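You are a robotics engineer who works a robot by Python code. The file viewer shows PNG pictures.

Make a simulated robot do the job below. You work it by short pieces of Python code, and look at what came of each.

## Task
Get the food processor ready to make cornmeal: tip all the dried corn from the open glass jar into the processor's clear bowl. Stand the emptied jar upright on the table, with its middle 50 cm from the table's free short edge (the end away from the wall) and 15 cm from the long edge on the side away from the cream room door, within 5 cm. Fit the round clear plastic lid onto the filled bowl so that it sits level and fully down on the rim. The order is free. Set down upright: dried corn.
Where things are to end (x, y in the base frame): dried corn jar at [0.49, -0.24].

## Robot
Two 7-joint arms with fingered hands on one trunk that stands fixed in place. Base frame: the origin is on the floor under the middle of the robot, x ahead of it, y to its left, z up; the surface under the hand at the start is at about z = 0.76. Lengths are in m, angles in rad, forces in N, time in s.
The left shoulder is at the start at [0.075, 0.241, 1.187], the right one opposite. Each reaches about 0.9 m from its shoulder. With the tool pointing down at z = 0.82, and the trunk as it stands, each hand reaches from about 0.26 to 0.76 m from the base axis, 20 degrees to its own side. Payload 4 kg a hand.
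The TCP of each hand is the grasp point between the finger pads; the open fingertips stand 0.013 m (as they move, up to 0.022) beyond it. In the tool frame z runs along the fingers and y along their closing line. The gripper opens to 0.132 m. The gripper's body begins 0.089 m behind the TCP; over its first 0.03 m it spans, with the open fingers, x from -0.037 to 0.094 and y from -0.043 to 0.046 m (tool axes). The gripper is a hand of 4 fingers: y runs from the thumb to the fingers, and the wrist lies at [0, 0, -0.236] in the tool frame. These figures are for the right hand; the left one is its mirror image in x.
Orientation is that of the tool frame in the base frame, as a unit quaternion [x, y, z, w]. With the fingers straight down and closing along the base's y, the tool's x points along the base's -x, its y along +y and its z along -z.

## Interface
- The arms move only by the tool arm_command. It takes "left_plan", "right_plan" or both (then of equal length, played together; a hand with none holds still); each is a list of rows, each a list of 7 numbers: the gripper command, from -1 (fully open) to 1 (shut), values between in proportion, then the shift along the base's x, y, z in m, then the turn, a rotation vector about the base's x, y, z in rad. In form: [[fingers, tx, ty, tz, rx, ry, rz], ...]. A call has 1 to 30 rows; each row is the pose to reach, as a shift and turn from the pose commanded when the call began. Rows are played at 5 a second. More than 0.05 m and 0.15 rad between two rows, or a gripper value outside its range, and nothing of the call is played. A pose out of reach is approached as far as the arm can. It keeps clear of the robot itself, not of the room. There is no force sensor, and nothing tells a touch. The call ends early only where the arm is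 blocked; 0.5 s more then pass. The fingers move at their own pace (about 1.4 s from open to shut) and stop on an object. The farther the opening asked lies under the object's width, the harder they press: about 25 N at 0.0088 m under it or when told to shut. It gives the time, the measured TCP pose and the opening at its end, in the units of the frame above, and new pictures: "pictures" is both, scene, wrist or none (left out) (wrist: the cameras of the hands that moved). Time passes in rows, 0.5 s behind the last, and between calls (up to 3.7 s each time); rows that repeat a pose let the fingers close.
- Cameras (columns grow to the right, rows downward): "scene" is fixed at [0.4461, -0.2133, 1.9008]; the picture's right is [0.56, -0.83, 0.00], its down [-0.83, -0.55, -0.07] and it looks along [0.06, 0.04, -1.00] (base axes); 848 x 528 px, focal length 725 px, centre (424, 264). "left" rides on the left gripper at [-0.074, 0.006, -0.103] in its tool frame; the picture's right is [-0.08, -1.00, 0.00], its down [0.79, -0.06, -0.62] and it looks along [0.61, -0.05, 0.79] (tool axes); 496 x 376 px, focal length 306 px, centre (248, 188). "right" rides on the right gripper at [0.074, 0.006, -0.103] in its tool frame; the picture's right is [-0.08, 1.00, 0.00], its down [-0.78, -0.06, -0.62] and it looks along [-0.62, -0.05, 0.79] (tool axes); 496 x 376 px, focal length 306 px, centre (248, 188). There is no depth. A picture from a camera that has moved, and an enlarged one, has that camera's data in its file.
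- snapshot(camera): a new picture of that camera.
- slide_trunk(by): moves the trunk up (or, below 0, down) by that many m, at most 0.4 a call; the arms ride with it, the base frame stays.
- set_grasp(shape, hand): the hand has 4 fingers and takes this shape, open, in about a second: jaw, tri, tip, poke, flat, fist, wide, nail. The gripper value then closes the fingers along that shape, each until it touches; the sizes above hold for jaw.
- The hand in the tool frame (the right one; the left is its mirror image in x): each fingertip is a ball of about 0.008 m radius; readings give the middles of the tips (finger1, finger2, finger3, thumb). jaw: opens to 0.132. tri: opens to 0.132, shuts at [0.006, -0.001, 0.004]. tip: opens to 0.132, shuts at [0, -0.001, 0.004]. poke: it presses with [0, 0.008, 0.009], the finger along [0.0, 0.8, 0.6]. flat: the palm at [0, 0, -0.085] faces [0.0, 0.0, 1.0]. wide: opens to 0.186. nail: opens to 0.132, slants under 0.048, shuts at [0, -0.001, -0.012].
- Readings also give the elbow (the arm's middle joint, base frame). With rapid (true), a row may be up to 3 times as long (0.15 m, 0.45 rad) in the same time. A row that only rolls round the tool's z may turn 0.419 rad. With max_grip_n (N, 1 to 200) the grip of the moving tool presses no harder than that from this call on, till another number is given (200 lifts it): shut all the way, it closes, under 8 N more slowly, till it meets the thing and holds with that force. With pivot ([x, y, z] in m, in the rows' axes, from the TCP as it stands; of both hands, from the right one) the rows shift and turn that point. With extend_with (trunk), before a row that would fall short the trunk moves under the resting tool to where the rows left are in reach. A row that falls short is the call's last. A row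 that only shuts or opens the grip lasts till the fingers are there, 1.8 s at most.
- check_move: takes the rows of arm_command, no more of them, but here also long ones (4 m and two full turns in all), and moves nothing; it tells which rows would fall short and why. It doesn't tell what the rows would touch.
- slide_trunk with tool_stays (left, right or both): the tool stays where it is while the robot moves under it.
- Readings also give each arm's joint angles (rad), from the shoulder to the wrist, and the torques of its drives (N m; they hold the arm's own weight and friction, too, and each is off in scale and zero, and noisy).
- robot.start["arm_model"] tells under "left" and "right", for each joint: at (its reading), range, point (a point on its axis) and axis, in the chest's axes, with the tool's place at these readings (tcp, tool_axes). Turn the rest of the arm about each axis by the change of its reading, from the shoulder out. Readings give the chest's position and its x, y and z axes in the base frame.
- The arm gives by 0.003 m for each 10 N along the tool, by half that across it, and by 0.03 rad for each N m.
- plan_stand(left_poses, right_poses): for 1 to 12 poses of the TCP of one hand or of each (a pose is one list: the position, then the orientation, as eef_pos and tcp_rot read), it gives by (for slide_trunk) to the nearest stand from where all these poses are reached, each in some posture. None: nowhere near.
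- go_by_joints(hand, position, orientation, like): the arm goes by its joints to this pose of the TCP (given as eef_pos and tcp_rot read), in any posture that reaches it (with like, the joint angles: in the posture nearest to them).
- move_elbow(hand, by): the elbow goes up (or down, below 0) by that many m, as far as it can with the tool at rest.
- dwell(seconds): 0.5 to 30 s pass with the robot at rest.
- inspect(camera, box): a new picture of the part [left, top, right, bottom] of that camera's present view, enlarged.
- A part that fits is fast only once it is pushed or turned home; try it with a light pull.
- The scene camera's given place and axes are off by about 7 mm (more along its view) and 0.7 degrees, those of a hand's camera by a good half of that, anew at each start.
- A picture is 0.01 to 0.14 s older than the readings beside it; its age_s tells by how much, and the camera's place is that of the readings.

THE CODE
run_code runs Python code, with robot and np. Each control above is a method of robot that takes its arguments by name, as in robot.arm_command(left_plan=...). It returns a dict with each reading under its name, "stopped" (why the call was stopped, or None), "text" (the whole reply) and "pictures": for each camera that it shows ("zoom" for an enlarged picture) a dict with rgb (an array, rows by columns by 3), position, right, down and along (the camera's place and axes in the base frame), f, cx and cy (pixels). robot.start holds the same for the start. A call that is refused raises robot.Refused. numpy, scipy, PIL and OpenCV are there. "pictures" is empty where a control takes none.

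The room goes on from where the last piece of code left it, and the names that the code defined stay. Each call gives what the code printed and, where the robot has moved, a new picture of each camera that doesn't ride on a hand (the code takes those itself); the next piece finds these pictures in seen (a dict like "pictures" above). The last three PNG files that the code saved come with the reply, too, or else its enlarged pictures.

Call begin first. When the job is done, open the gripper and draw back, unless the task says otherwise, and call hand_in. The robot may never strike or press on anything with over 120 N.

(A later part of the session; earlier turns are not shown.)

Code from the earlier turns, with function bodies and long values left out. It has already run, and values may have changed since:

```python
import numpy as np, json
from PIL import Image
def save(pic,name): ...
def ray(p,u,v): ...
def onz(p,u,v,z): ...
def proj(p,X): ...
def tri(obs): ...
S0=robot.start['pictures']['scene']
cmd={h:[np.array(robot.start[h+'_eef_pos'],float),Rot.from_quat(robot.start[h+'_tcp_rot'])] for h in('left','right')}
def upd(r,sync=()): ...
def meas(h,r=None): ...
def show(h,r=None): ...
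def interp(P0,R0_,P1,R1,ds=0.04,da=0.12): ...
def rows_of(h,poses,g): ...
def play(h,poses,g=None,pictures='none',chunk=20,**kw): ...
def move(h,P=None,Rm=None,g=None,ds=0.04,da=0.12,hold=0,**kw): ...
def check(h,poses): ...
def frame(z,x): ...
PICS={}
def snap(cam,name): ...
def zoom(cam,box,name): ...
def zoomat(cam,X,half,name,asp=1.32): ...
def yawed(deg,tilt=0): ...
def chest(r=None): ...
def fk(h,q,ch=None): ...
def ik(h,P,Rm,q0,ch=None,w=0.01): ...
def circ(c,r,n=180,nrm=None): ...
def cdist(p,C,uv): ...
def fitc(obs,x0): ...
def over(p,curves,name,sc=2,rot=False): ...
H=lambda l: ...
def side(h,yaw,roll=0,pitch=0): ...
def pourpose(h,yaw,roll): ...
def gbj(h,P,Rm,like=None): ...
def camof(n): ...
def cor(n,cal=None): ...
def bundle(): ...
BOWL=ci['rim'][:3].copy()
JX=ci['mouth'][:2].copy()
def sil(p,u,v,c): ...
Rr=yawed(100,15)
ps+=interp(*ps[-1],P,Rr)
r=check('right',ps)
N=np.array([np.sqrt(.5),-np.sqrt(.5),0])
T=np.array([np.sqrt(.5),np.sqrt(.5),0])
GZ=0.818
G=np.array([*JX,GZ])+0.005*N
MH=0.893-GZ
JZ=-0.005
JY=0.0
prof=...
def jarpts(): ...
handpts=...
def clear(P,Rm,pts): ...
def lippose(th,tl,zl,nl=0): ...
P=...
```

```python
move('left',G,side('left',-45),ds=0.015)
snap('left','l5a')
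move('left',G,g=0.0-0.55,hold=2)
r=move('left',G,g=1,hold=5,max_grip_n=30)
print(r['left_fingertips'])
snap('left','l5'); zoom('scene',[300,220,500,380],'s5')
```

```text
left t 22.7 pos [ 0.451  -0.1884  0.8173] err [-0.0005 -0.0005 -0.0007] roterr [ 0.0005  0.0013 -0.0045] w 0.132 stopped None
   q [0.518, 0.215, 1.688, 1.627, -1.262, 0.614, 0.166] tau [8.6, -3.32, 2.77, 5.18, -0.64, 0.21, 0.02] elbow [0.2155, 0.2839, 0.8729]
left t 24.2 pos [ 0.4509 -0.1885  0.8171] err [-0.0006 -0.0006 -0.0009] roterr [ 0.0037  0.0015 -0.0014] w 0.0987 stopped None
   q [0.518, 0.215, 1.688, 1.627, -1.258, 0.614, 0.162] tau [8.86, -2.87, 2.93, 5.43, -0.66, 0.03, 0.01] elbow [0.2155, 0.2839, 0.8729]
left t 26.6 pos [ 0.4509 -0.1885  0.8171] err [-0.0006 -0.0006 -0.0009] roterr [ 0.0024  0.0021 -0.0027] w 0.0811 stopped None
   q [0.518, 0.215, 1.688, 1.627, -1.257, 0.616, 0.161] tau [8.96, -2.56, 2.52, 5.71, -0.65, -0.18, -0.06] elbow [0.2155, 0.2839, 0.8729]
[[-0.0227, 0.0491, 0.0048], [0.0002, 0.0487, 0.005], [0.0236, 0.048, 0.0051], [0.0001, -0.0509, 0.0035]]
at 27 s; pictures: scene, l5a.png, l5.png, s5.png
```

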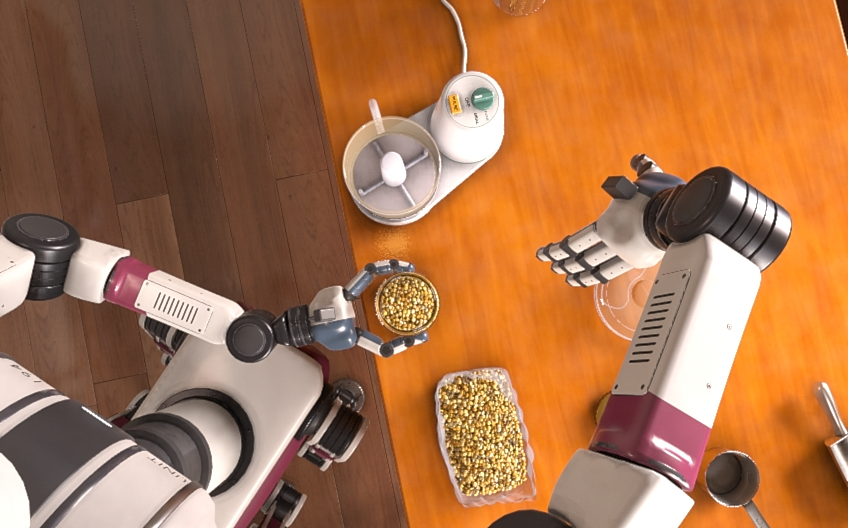

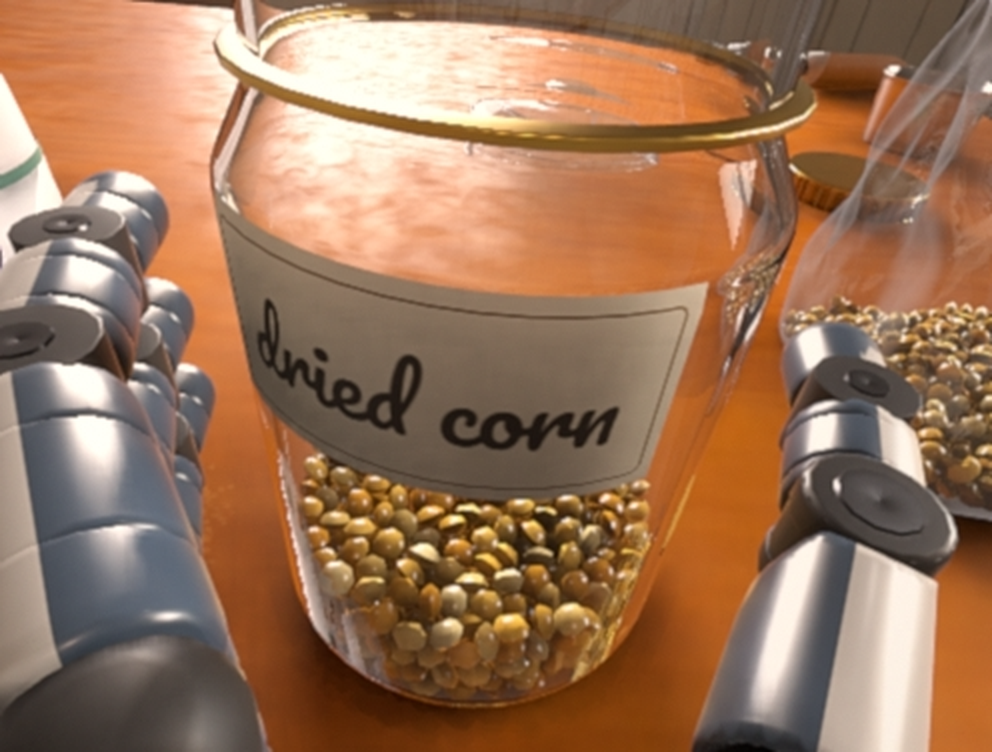

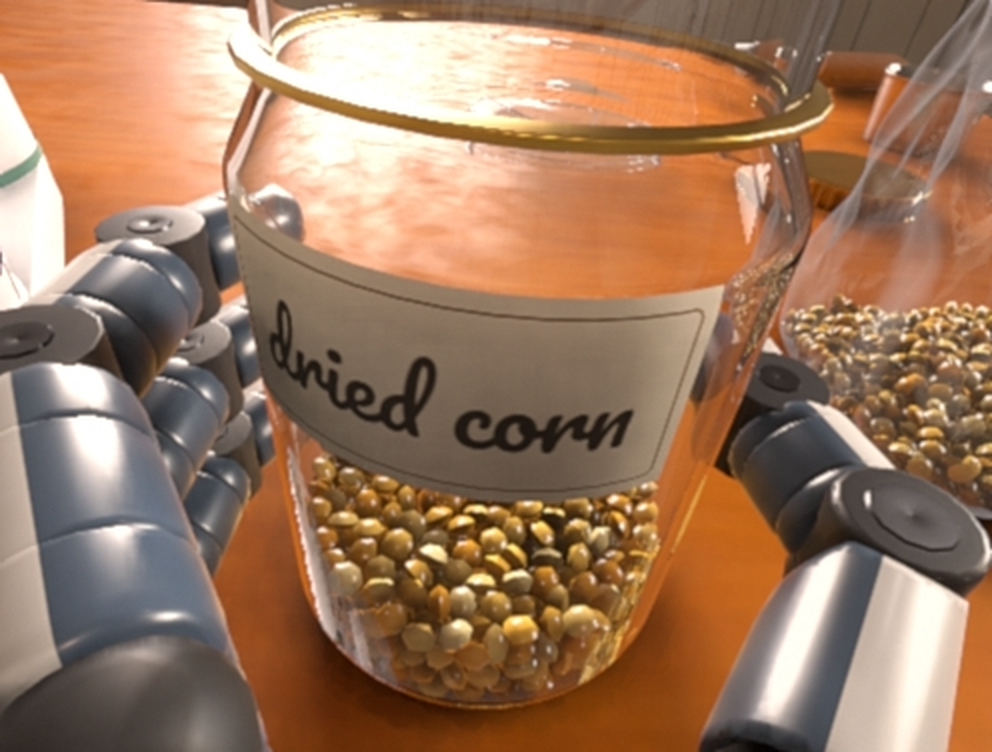

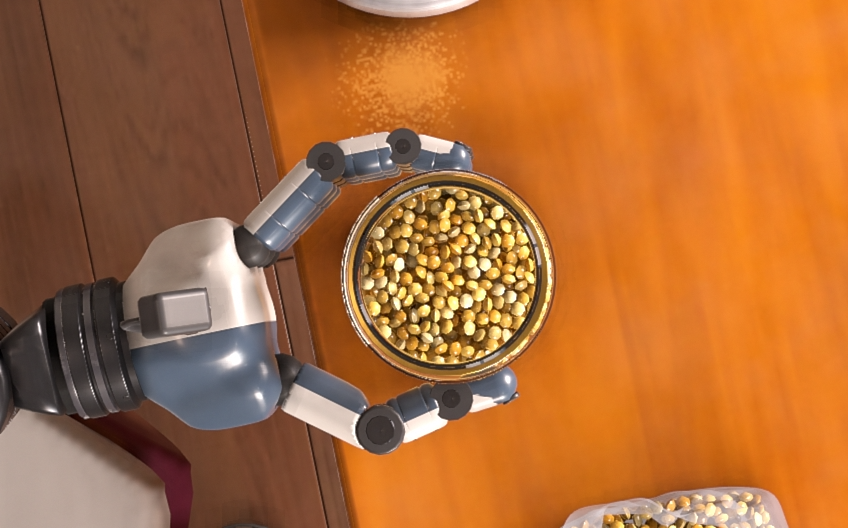

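```python
GRASP=meas('left')
r=move('left',G+[0,0,.03],ds=0.008)
snap('left','l6')
JY=-0.002; MH=0.893-0.817
from scipy.interpolate import PchipInterpolator
KT=np.array([[0,-.125,1.0],[20,-.095,.99],[40,-.068,.962],[60,-.056,.937],[75,-.05,.917],[85,-.046,.904],[90,-.045,.900],[100,-.045,.896],[110,-.045,.893],[120,-.045,.890],[130,-.045,.887],[140,-.045,.885],[150,-.045,.884],[165,-.045,.884]])
KI=PchipInterpolator(KT[:,0],KT[:,1:])
def pp(th): return lippose(th,*KI(th))
for th in range(0,166,10):
    P,Rm=pp(th); print(th,P,np.round(clear(P,Rm,jarpts()),3),np.round(clear(P,Rm,handpts),3))
ps=interp(*cmd['left'],np.array([*G[:2],.925]),side('left',-45))+[pp(th) for th in range(0,166,7)]
check('left',ps)
```

```text
left t 27.7 pos [ 0.4517 -0.1885  0.8472] err [ 0.0002 -0.0006 -0.0008] roterr [ 0.0029  0.0034 -0.0058] w 0.081 stopped None
   q [0.536, 0.23, 1.703, 1.724, -1.119, 0.63, 0.016] tau [10.42, -4.73, 3.83, 7.25, -1.19, -0.02, 0.0] elbow [0.2222, 0.2909, 0.8809]
0 [ 0.485  -0.1801  0.924 ] [0.049 0.102 0.139] [0.024 0.077 0.121]
10 [ 0.4869 -0.1782  0.9283] [0.052 0.102 0.131] [0.028 0.076 0.115]
20 [ 0.4894 -0.1757  0.9312] [0.054 0.098 0.123] [0.031 0.074 0.11 ]
30 [ 0.4934 -0.1717  0.9301] [0.049 0.087 0.11 ] [0.023 0.062 0.105]
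40 [ 0.4969 -0.1682  0.9276] [0.041 0.075 0.098] [0.023 0.054 0.102]
50 [ 0.4983 -0.1667  0.9289] [0.037 0.066 0.09 ] [0.013 0.056 0.103]
60 [ 0.5003 -0.1648  0.931 ] [0.031 0.054 0.084] [0.007 0.06  0.106]
70 [ 0.5034 -0.1617  0.9324] [0.023 0.042 0.078] [0.011 0.064 0.109]
80 [ 0.5083 -0.1568  0.9333] [0.016 0.033 0.071] [0.014 0.067 0.109]
90 [ 0.514  -0.1511  0.937 ] [0.01  0.029 0.065] [0.018 0.069 0.109]
100 [ 0.5193 -0.1457  0.9456] [0.011 0.029 0.059] [0.021 0.067 0.11 ]
110 [ 0.5262 -0.1389  0.9538] [0.01  0.029 0.053] [0.018 0.067 0.11 ]
120 [ 0.5343 -0.1308  0.96  ] [0.011 0.029 0.048] [0.015 0.067 0.109]
130 [ 0.5434 -0.1217  0.9642] [0.011 0.029 0.043] [0.014 0.065 0.108]
140 [ 0.5532 -0.1119  0.967 ] [0.012 0.027 0.04 ] [0.014 0.064 0.105]
150 [ 0.5635 -0.1016  0.9683] [0.014 0.022 0.037] [0.014 0.064 0.101]
160 [ 0.5739 -0.0912  0.9681] [0.017 0.016 0.033] [0.012 0.06  0.097]
every row is in reach
left fingertips at the last pose, as now bent (base frame): [[0.551, -0.121, 0.93], [0.546, -0.126, 0.952], [0.541, -0.131, 0.974], [0.612, -0.059, 0.985]]
at 28 s; pictures: scene, l6.png
```

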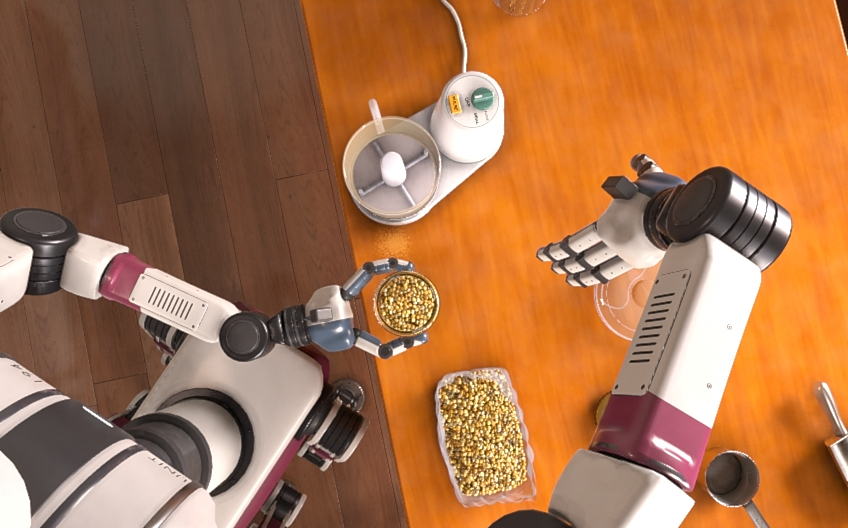

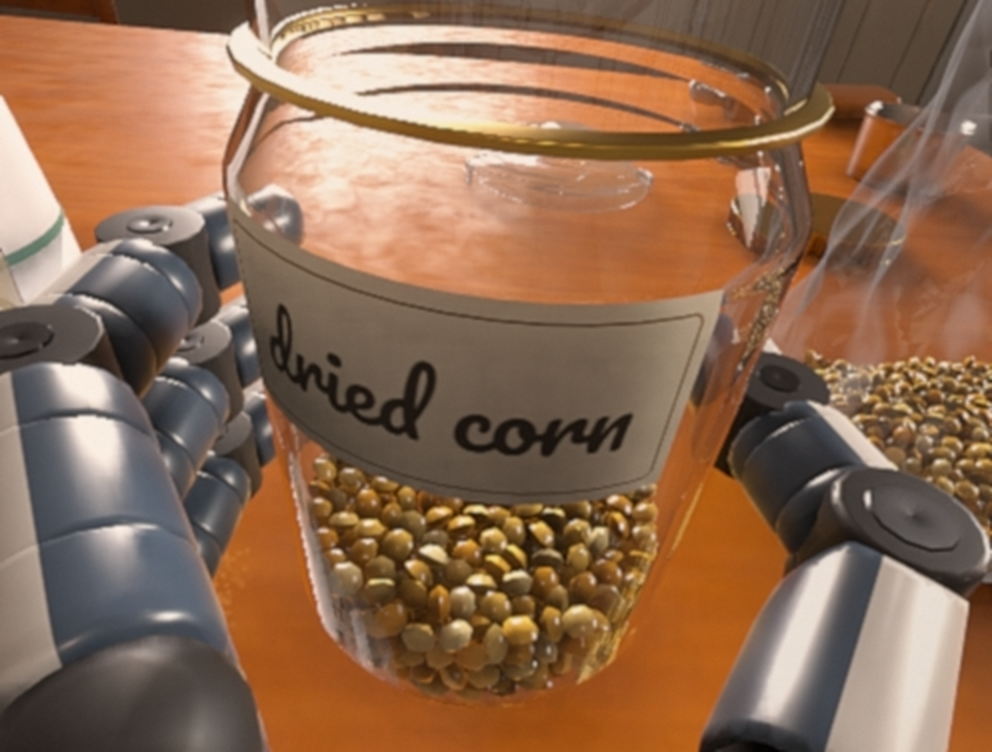

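```python
KT=np.array([[0,-.125,1.0],[20,-.095,.992],[40,-.069,.968],[60,-.057,.944],[75,-.05,.920],[85,-.046,.905],[90,-.045,.900],[100,-.045,.896],[110,-.045,.893],[120,-.045,.890],[130,-.045,.887],[140,-.045,.885],[150,-.045,.884],[165,-.045,.884]])
KI=PchipInterpolator(KT[:,0],KT[:,1:])
move('left',np.array([*G[:2],.925]),ds=0.015)
move('left',*pp(0),ds=0.012)
TH=0
def pour(to,step,hold=0):
    global TH
    n=int(np.ceil(abs(to-TH)/step)); ths=list(np.linspace(TH,to,n+1)[1:])+[to]*hold
    r=play('left',[pp(t) for t in ths],chunk=30); TH=to; show('left'); return r
def jarcurves():
    P,Rm=meas('left'); ax=Rm.apply([-1,0,0]); return [circ(P+Rm.apply([-MH,JY,JZ]),.039,90,ax),circ(P+Rm.apply([-MH+.133,JY,JZ]),.044,90,ax)]
def look(k,ov=True):
    zoom('scene',[315,105,505,300],f's{k}')
    zoomat('right',BOWL-0.04*T+[0,0,.0],80,f'r{k}')
    snap('left',f'l{k}')
    over(cor(f's{k}'),jarcurves()[:1] if ov else [],f's{k}',sc=1); over(cor(f'r{k}'),jarcurves()[:1] if ov else [],f'r{k}',rot=True); 
    Image.fromarray(PICS[f'l{k}']['rgb']).save(f'l{k}.png')
pour(60,4)
look(7)
```

```text
left t 29.4 pos [ 0.4518 -0.1883  0.9251] err [ 0.0003 -0.0004  0.0001] roterr [ 0.0024  0.0021 -0.0027] w 0.081 stopped None
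   q [0.648, 0.246, 1.696, 1.937, -0.805, 0.759, -0.246] tau [11.02, -3.85, 5.65, 6.39, -1.38, -0.61, -0.02] elbow [0.2568, 0.2968, 0.8973]
left t 30.7 pos [ 0.4842 -0.181   0.924 ] err [-0.0008 -0.0009  0.    ] roterr [0.0032 0.0002 0.0018] w 0.081 stopped None
   q [0.696, 0.264, 1.726, 1.885, -0.782, 0.707, -0.199] tau [13.32, -3.34, 5.99, 6.87, -1.34, -0.43, -0.07] elbow [0.2701, 0.2994, 0.9059]
left t 34.1 pos [ 0.5002 -0.1668  0.9385] err [ 0.0006 -0.0013  0.0005] roterr [-0.0023 -0.0022 -0.0005] w 0.081 stopped None
   q [0.452, 0.208, 2.047, 1.911, -0.55, 0.503, 0.391] tau [11.47, -3.48, 3.04, 7.91, -0.74, -1.26, -0.03] elbow [0.2096, 0.285, 0.8714]
at 35 s; pictures: scene, s7.png, r7.png, l7.png
```

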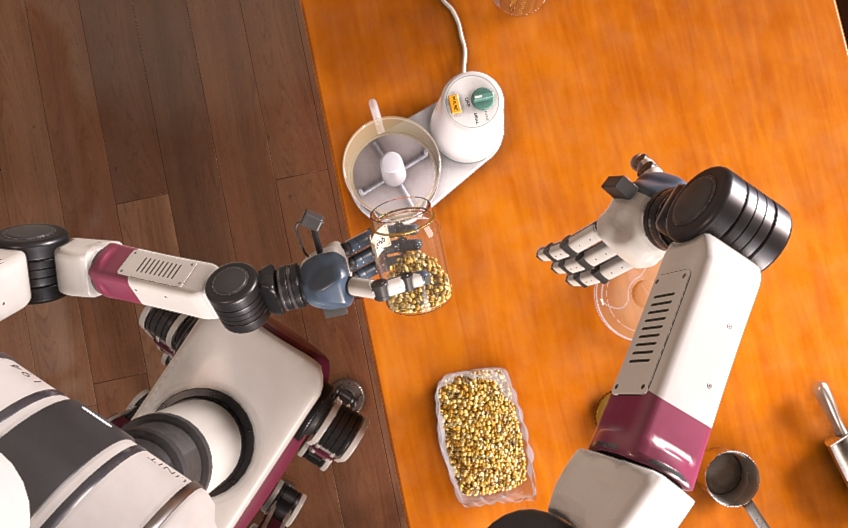

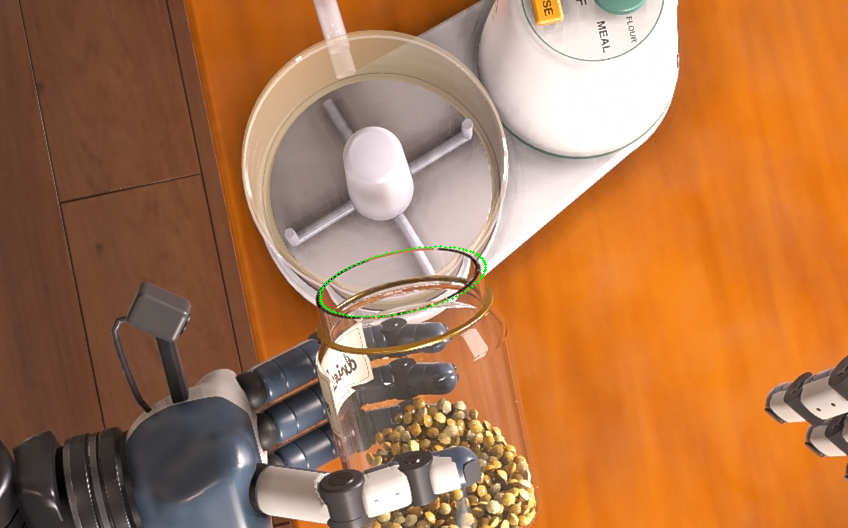

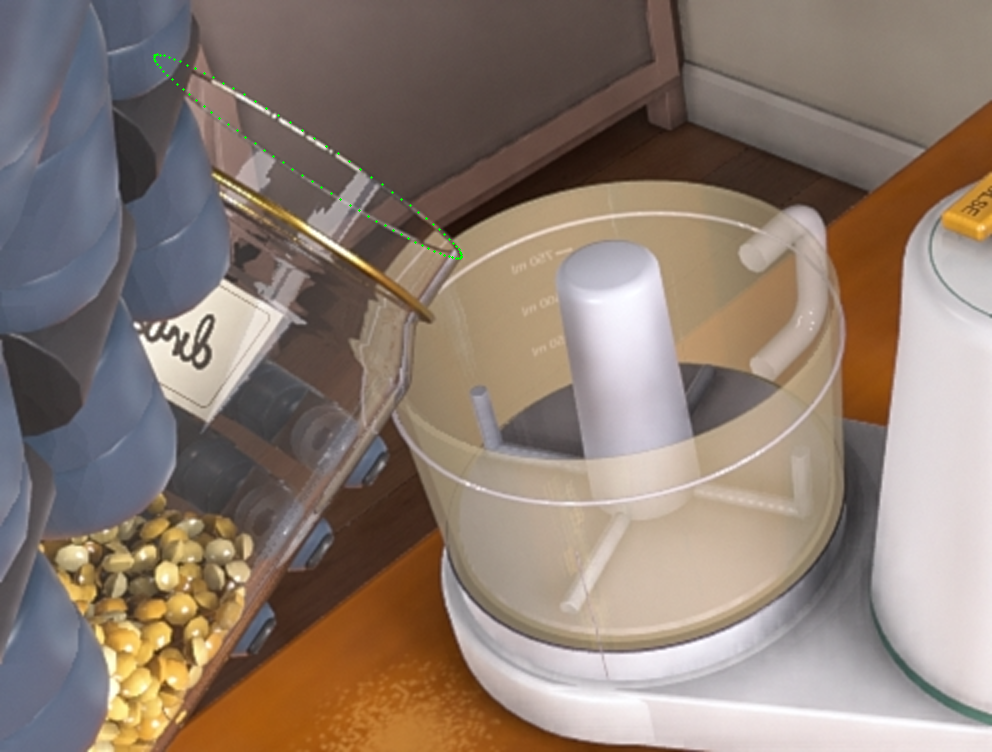

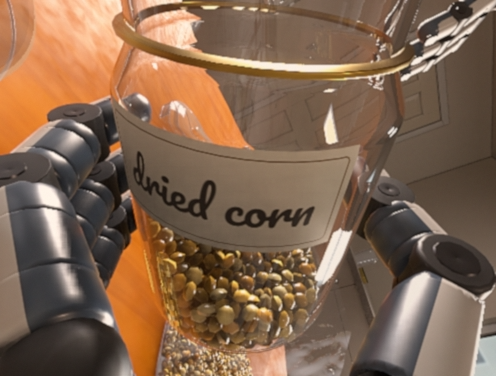

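```python
KT[6:,1]=-0.0435; KT[5,1]=-0.045; KI=PchipInterpolator(KT[:,0],KT[:,1:])
pour(80,2); pour(92,1,hold=2)
look(8)
```

```text
left t 37.0 pos [ 0.5086 -0.1561  0.9356] err [0.     0.0004 0.0003] roterr [-0.0022 -0.0027 -0.0002] w 0.0805 stopped None
   q [0.382, 0.188, 2.143, 1.906, -0.431, 0.431, 0.565] tau [10.77, -4.42, 2.64, 8.52, -0.47, -1.59, 0.12] elbow [0.188, 0.2775, 0.8626]
left t 40.1 pos [ 0.5158 -0.1484  0.9395] err [-0.0002  0.0007  0.0009] roterr [ 0.0025  0.0029 -0.0019] w 0.0805 stopped None
   q [0.374, 0.187, 2.189, 1.913, -0.319, 0.422, 0.665] tau [10.78, -3.39, 3.07, 8.22, -0.46, -1.63, 0.07] elbow [0.1868, 0.282, 0.8628]
at 41 s; pictures: scene, s8.png, r8.png, l8.png
```

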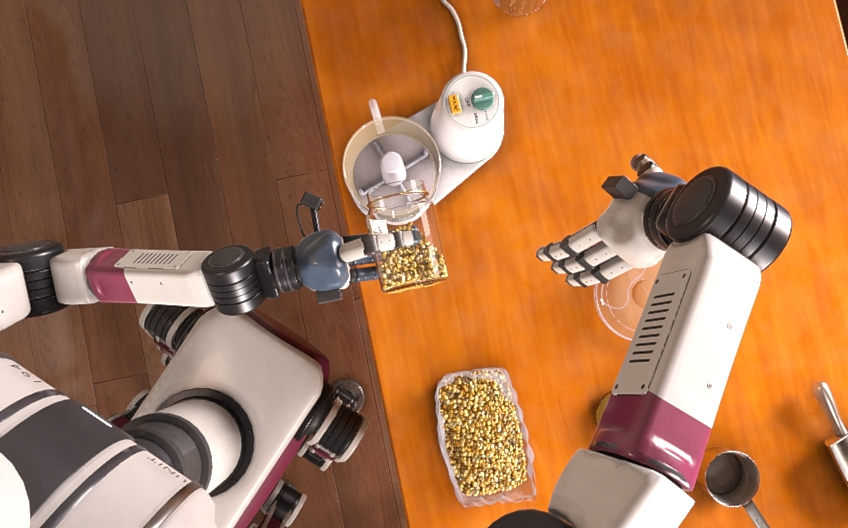

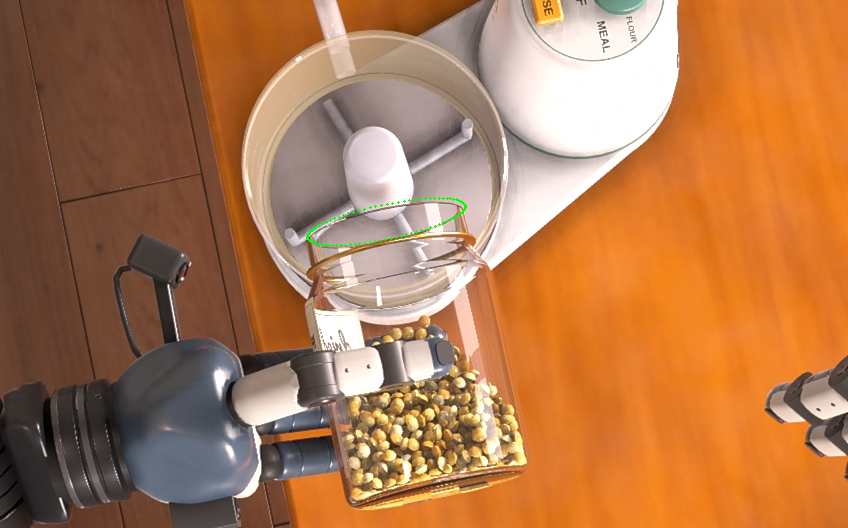

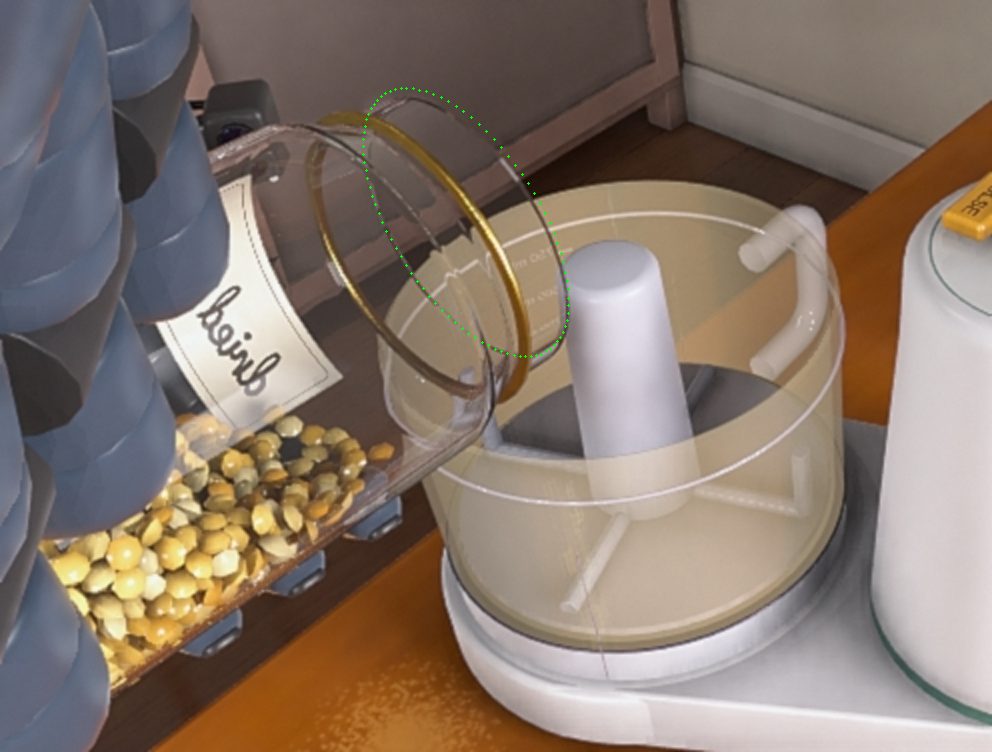

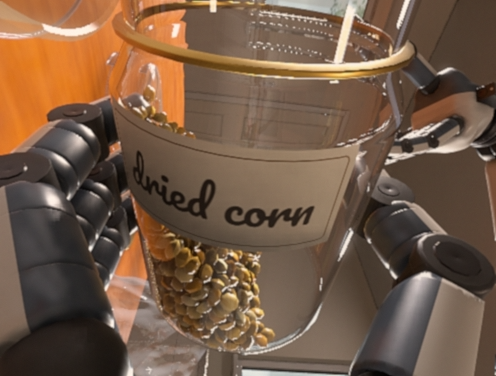

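```python
pour(108,0.6,hold=3)
look(9)
```

```text
left t 47.1 pos [ 0.5264 -0.1387  0.9513] err [ 0.0006  0.0006 -0.001 ] roterr [ 0.0066  0.0003 -0.0036] w 0.0804 stopped None
   q [0.368, 0.18, 2.246, 1.934, -0.173, 0.431, 0.791] tau [11.06, -4.42, 2.5, 8.13, -0.37, -1.79, 0.03] elbow [0.186, 0.279, 0.8617]
at 47 s; pictures: scene, s9.png, r9.png, l9.png
```

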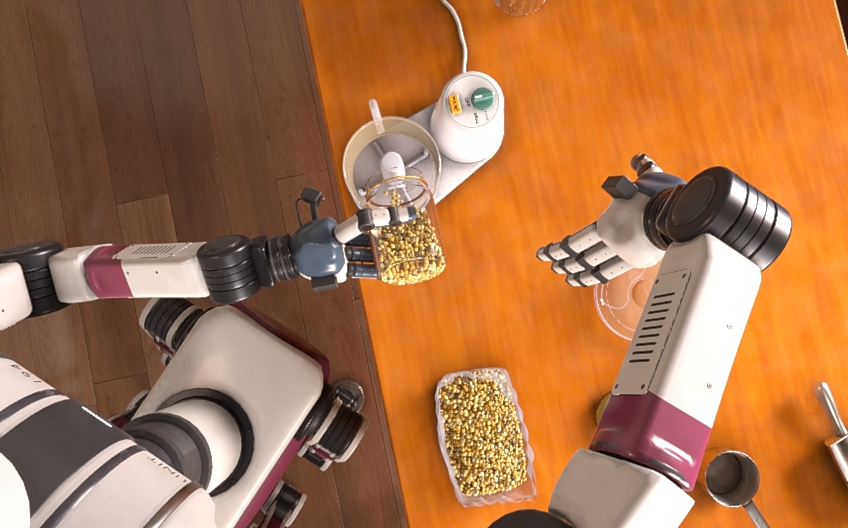

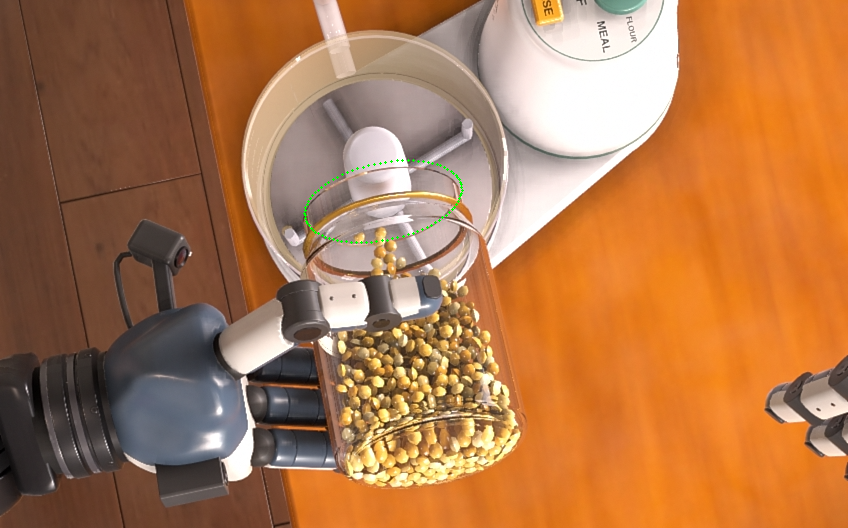

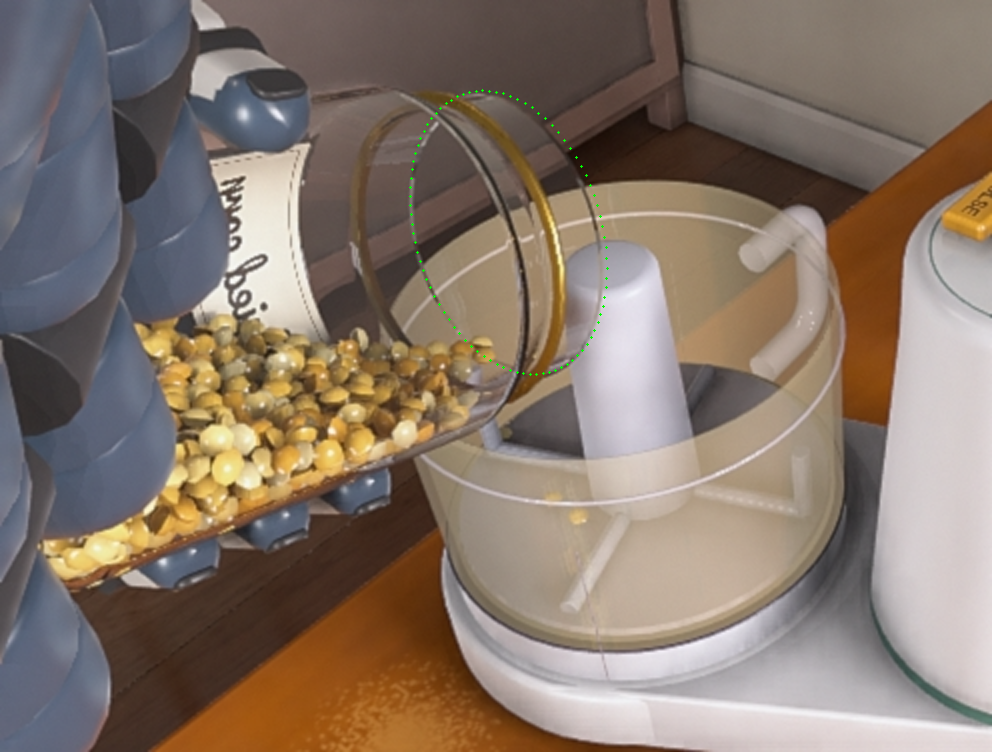

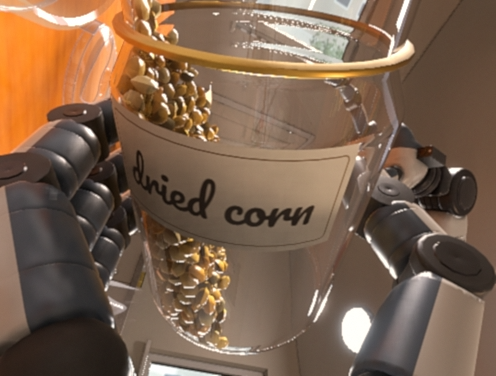

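```python
pour(116,0.35,hold=5)
look(10,False)
```

```text
left t 52.8 pos [ 0.531  -0.1331  0.9571] err [-0.0009  0.     -0.0007] roterr [ 0.0046 -0.0031 -0.0044] w 0.0804 stopped None
   q [0.365, 0.18, 2.279, 1.943, -0.098, 0.431, 0.855] tau [11.08, -4.15, 2.53, 8.21, -0.33, -1.95, 0.06] elbow [0.1845, 0.2799, 0.8628]
at 53 s; pictures: scene, s10.png, r10.png, l10.png
```

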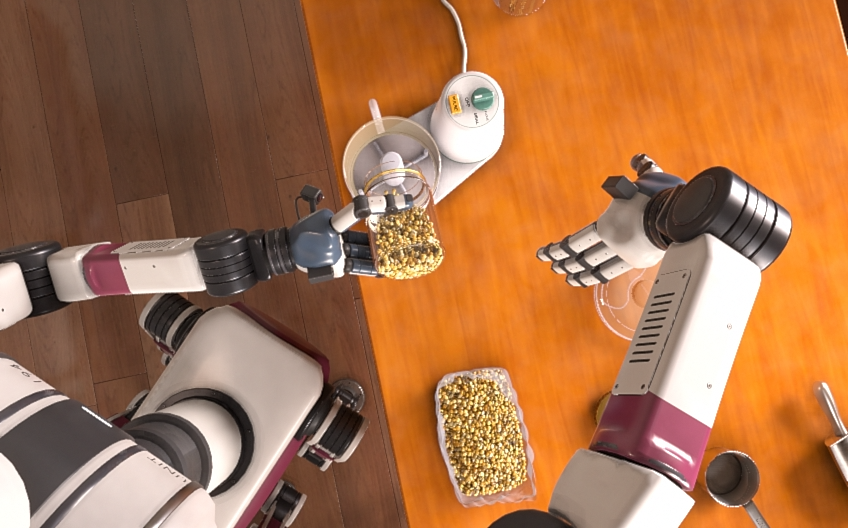

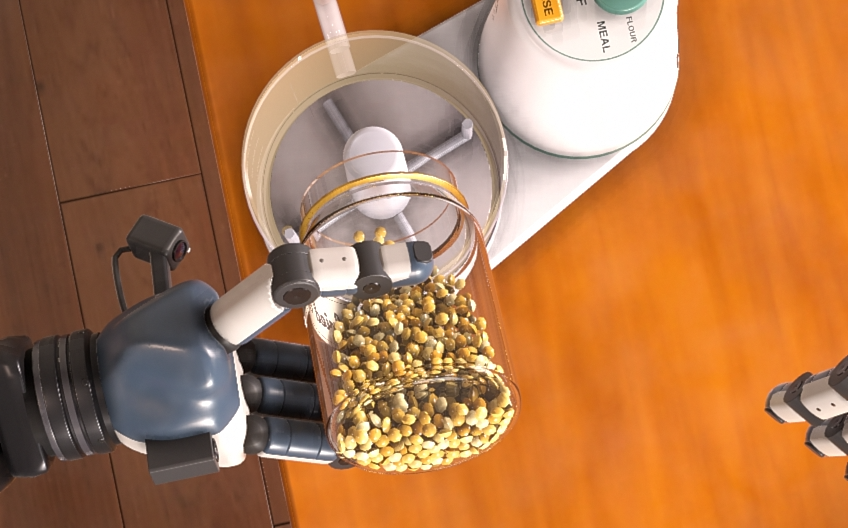

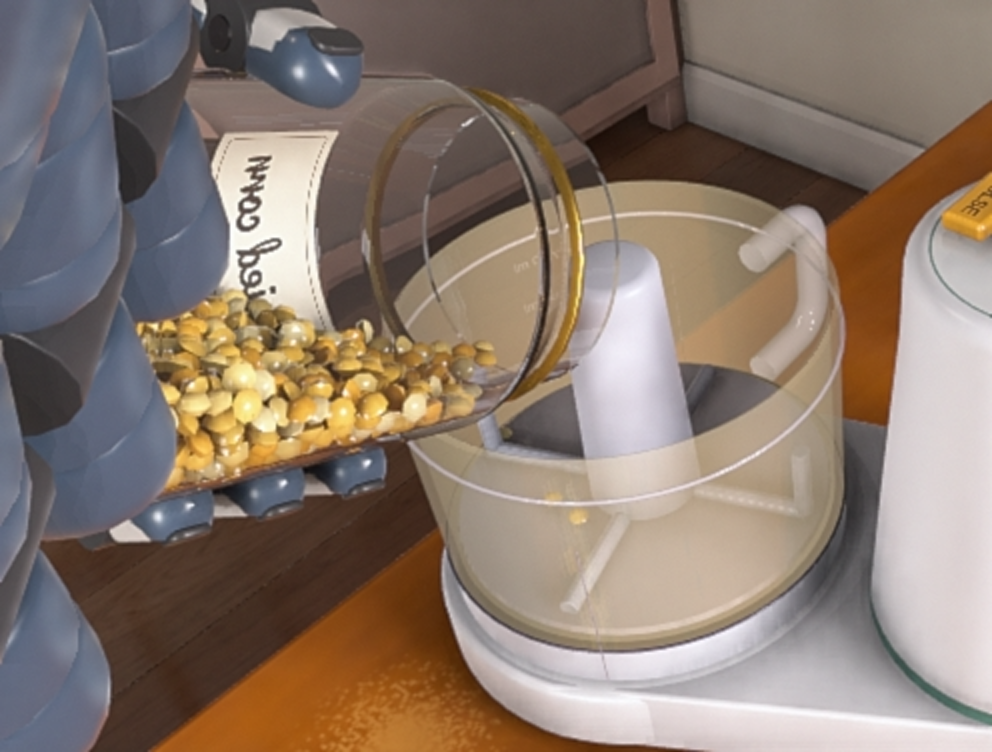

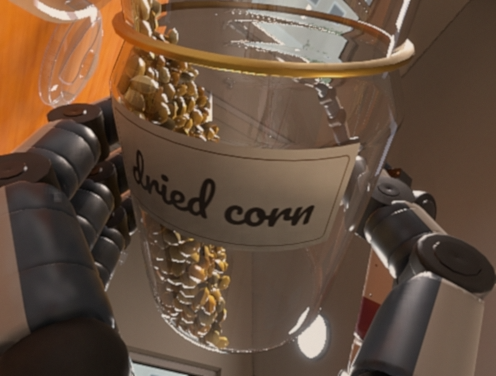

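```python
KT[9:,2]=[.8885,.885,.883,.883,.883]; KI=PchipInterpolator(KT[:,0],KT[:,1:])
pour(124,0.35,hold=5)
look(11,False)
```

```text
left t 58.5 pos [ 0.539  -0.1266  0.9602] err [ 0.0001 -0.0004  0.0001] roterr [-0.0009  0.0047  0.002 ] w 0.0804 stopped None
   q [0.353, 0.166, 2.316, 1.944, -0.03, 0.436, 0.922] tau [11.41, -3.69, 2.32, 7.45, -0.26, -1.68, 0.02] elbow [0.1823, 0.2732, 0.8624]
at 59 s; pictures: scene, s11.png, r11.png, l11.png
```

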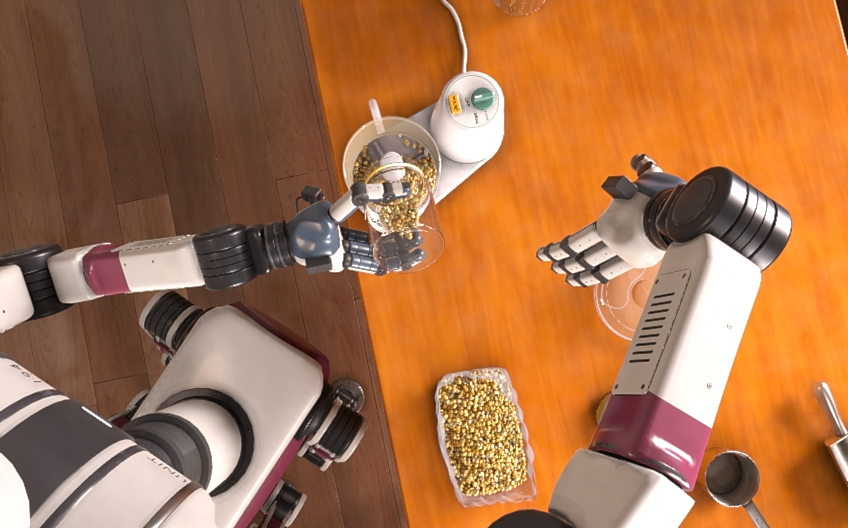

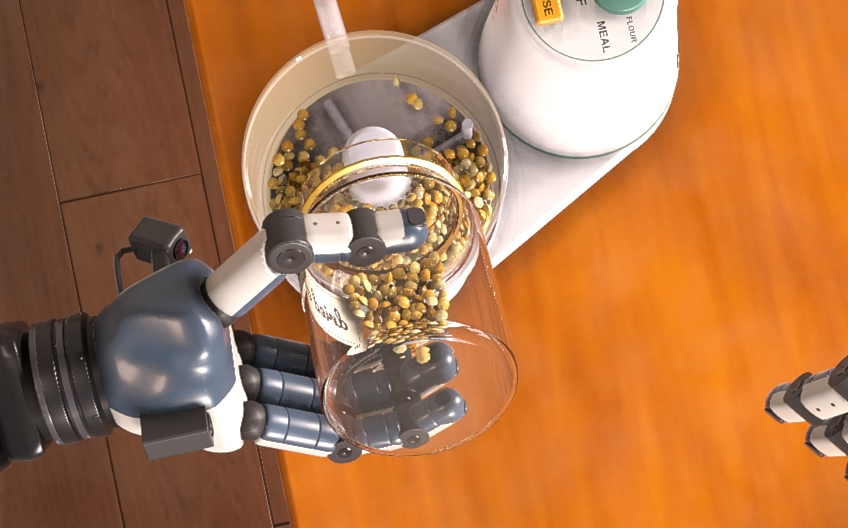

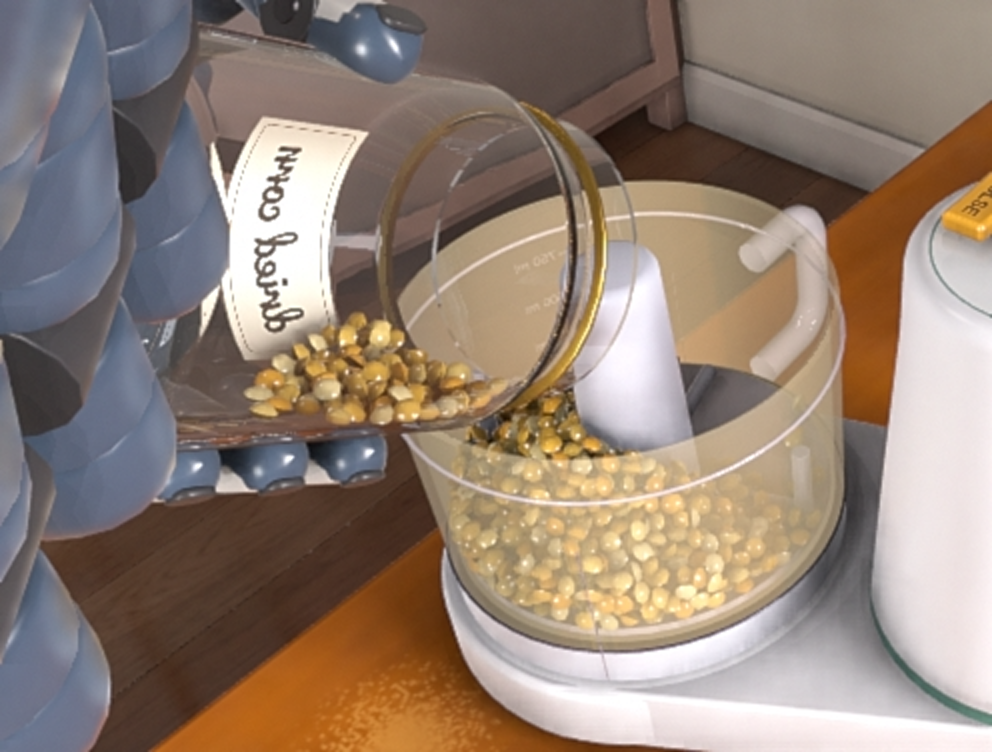

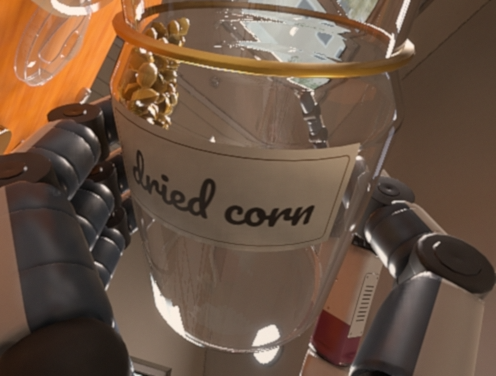

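```python
pour(138,0.5); pour(152,0.6,hold=5)
look(12,False)
```

```text
left t 65.0 pos [ 0.5511 -0.1142  0.9639] err [-0.0012 -0.0014 -0.0005] roterr [ 0.0062 -0.0025  0.0037] w 0.0803 stopped None
   q [0.358, 0.168, 2.372, 1.936, 0.11, 0.431, 1.033] tau [10.75, -3.3, 2.63, 7.63, -0.12, -1.64, 0.11] elbow [0.1866, 0.2772, 0.8605]
left t 70.8 pos [ 0.5662 -0.0975  0.9676] err [-0.0005  0.0009  0.0001] roterr [ 0.0002 -0.0025  0.0026] w 0.0803 stopped None
   q [0.354, 0.164, 2.438, 1.922, 0.272, 0.424, 1.122] tau [11.58, -3.23, 2.13, 7.55, -0.02, -1.76, -0.05] elbow [0.1866, 0.2772, 0.8605]
at 71 s; pictures: scene, s12.png, r12.png, l12.png
```

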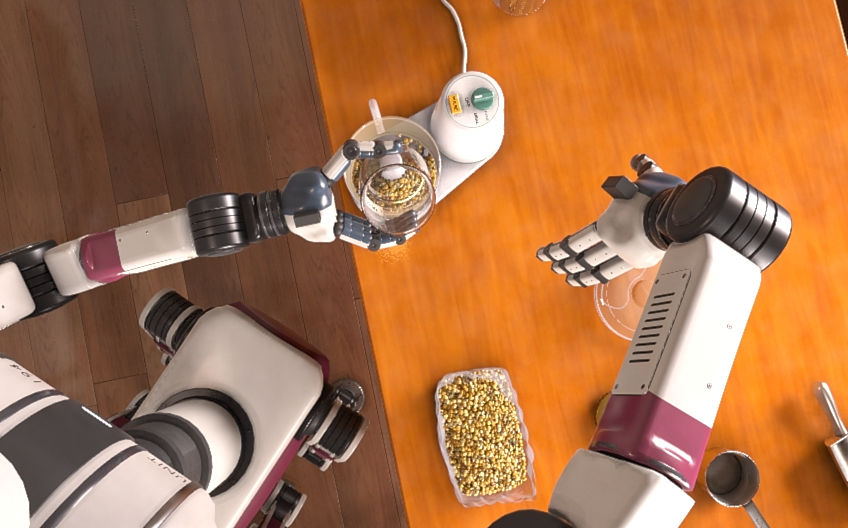

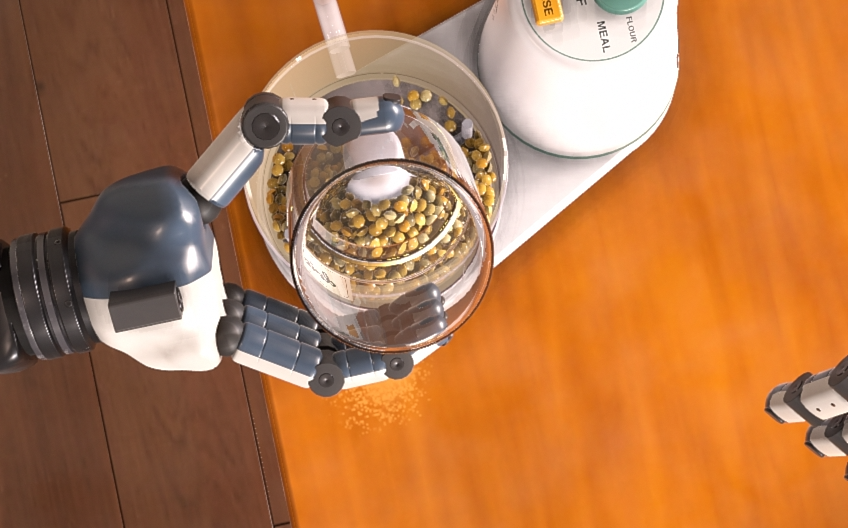

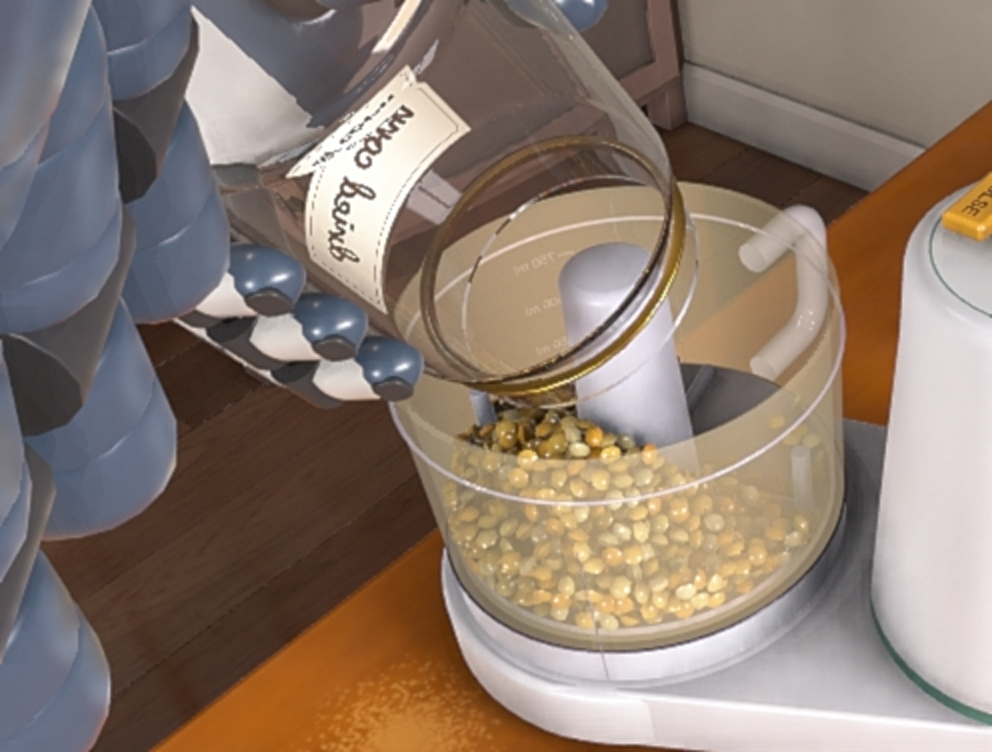

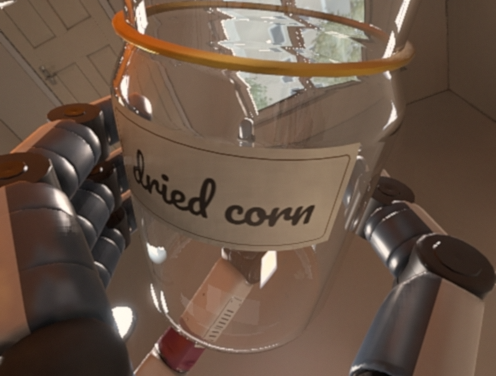

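```python
pour(90,3); pour(0,4)
PICS['s0']=S0; c=cor('s0')
for z in(.78,.85,.92):
    print(z,[(onz(c,u,v,z)[:2].round(3),(onz(c,u,v,z)@T).round(3)) for u,v in[(438,380),(470,369),(503,368)]])
print('target t',np.array([.49,-.24,0])@T)
e0=onz(c,302,0,.76);e1=onz(c,409,527,.76);d=(e1-e0)/np.linalg.norm(e1-e0); print('dist from long edge',np.cross(d,np.array([.49,-.24,.76])-e0)[2],d)
zoom('scene',[315,105,505,345],'s13'); snap('left','l13')
```

```text
left t 75.5 pos [ 0.5141 -0.1501  0.9372] err [-0.0009 -0.0001  0.0002] roterr [0.0002 0.0032 0.0008] w 0.0803 stopped None
   q [0.37, 0.185, 2.185, 1.904, -0.339, 0.414, 0.644] tau [10.25, -3.93, 2.6, 7.33, -0.47, -1.48, -0.07] elbow [0.1846, 0.2803, 0.8618]
left t 80.4 pos [ 0.4853 -0.1781  0.9243] err [0.0003 0.002  0.0003] roterr [ 0.0008 -0.0018  0.0005] w 0.0802 stopped None
   q [0.703, 0.265, 1.716, 1.88, -0.792, 0.707, -0.182] tau [12.3, -3.26, 5.68, 6.13, -1.12, -0.48, 0.03] elbow [0.271, 0.3013, 0.9122]
0.78 [(array([ 0.375, -0.284]), np.float64(0.065)), (array([ 0.416, -0.316]), np.float64(0.071)), (array([ 0.444, -0.356]), np.float64(0.062))]
0.85 [(array([ 0.38, -0.28]), np.float64(0.071)), (array([ 0.417, -0.309]), np.float64(0.077)), (array([ 0.444, -0.347]), np.float64(0.068))]
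0.92 [(array([ 0.385, -0.275]), np.float64(0.077)), (array([ 0.419, -0.302]), np.float64(0.083)), (array([ 0.444, -0.338]), np.float64(0.075))]
target t 0.17677669529663687
dist from long edge 0.13766127972560505 [-0.709  -0.7052  0.    ]
at 80 s; pictures: scene, s13.png, l13.png
```

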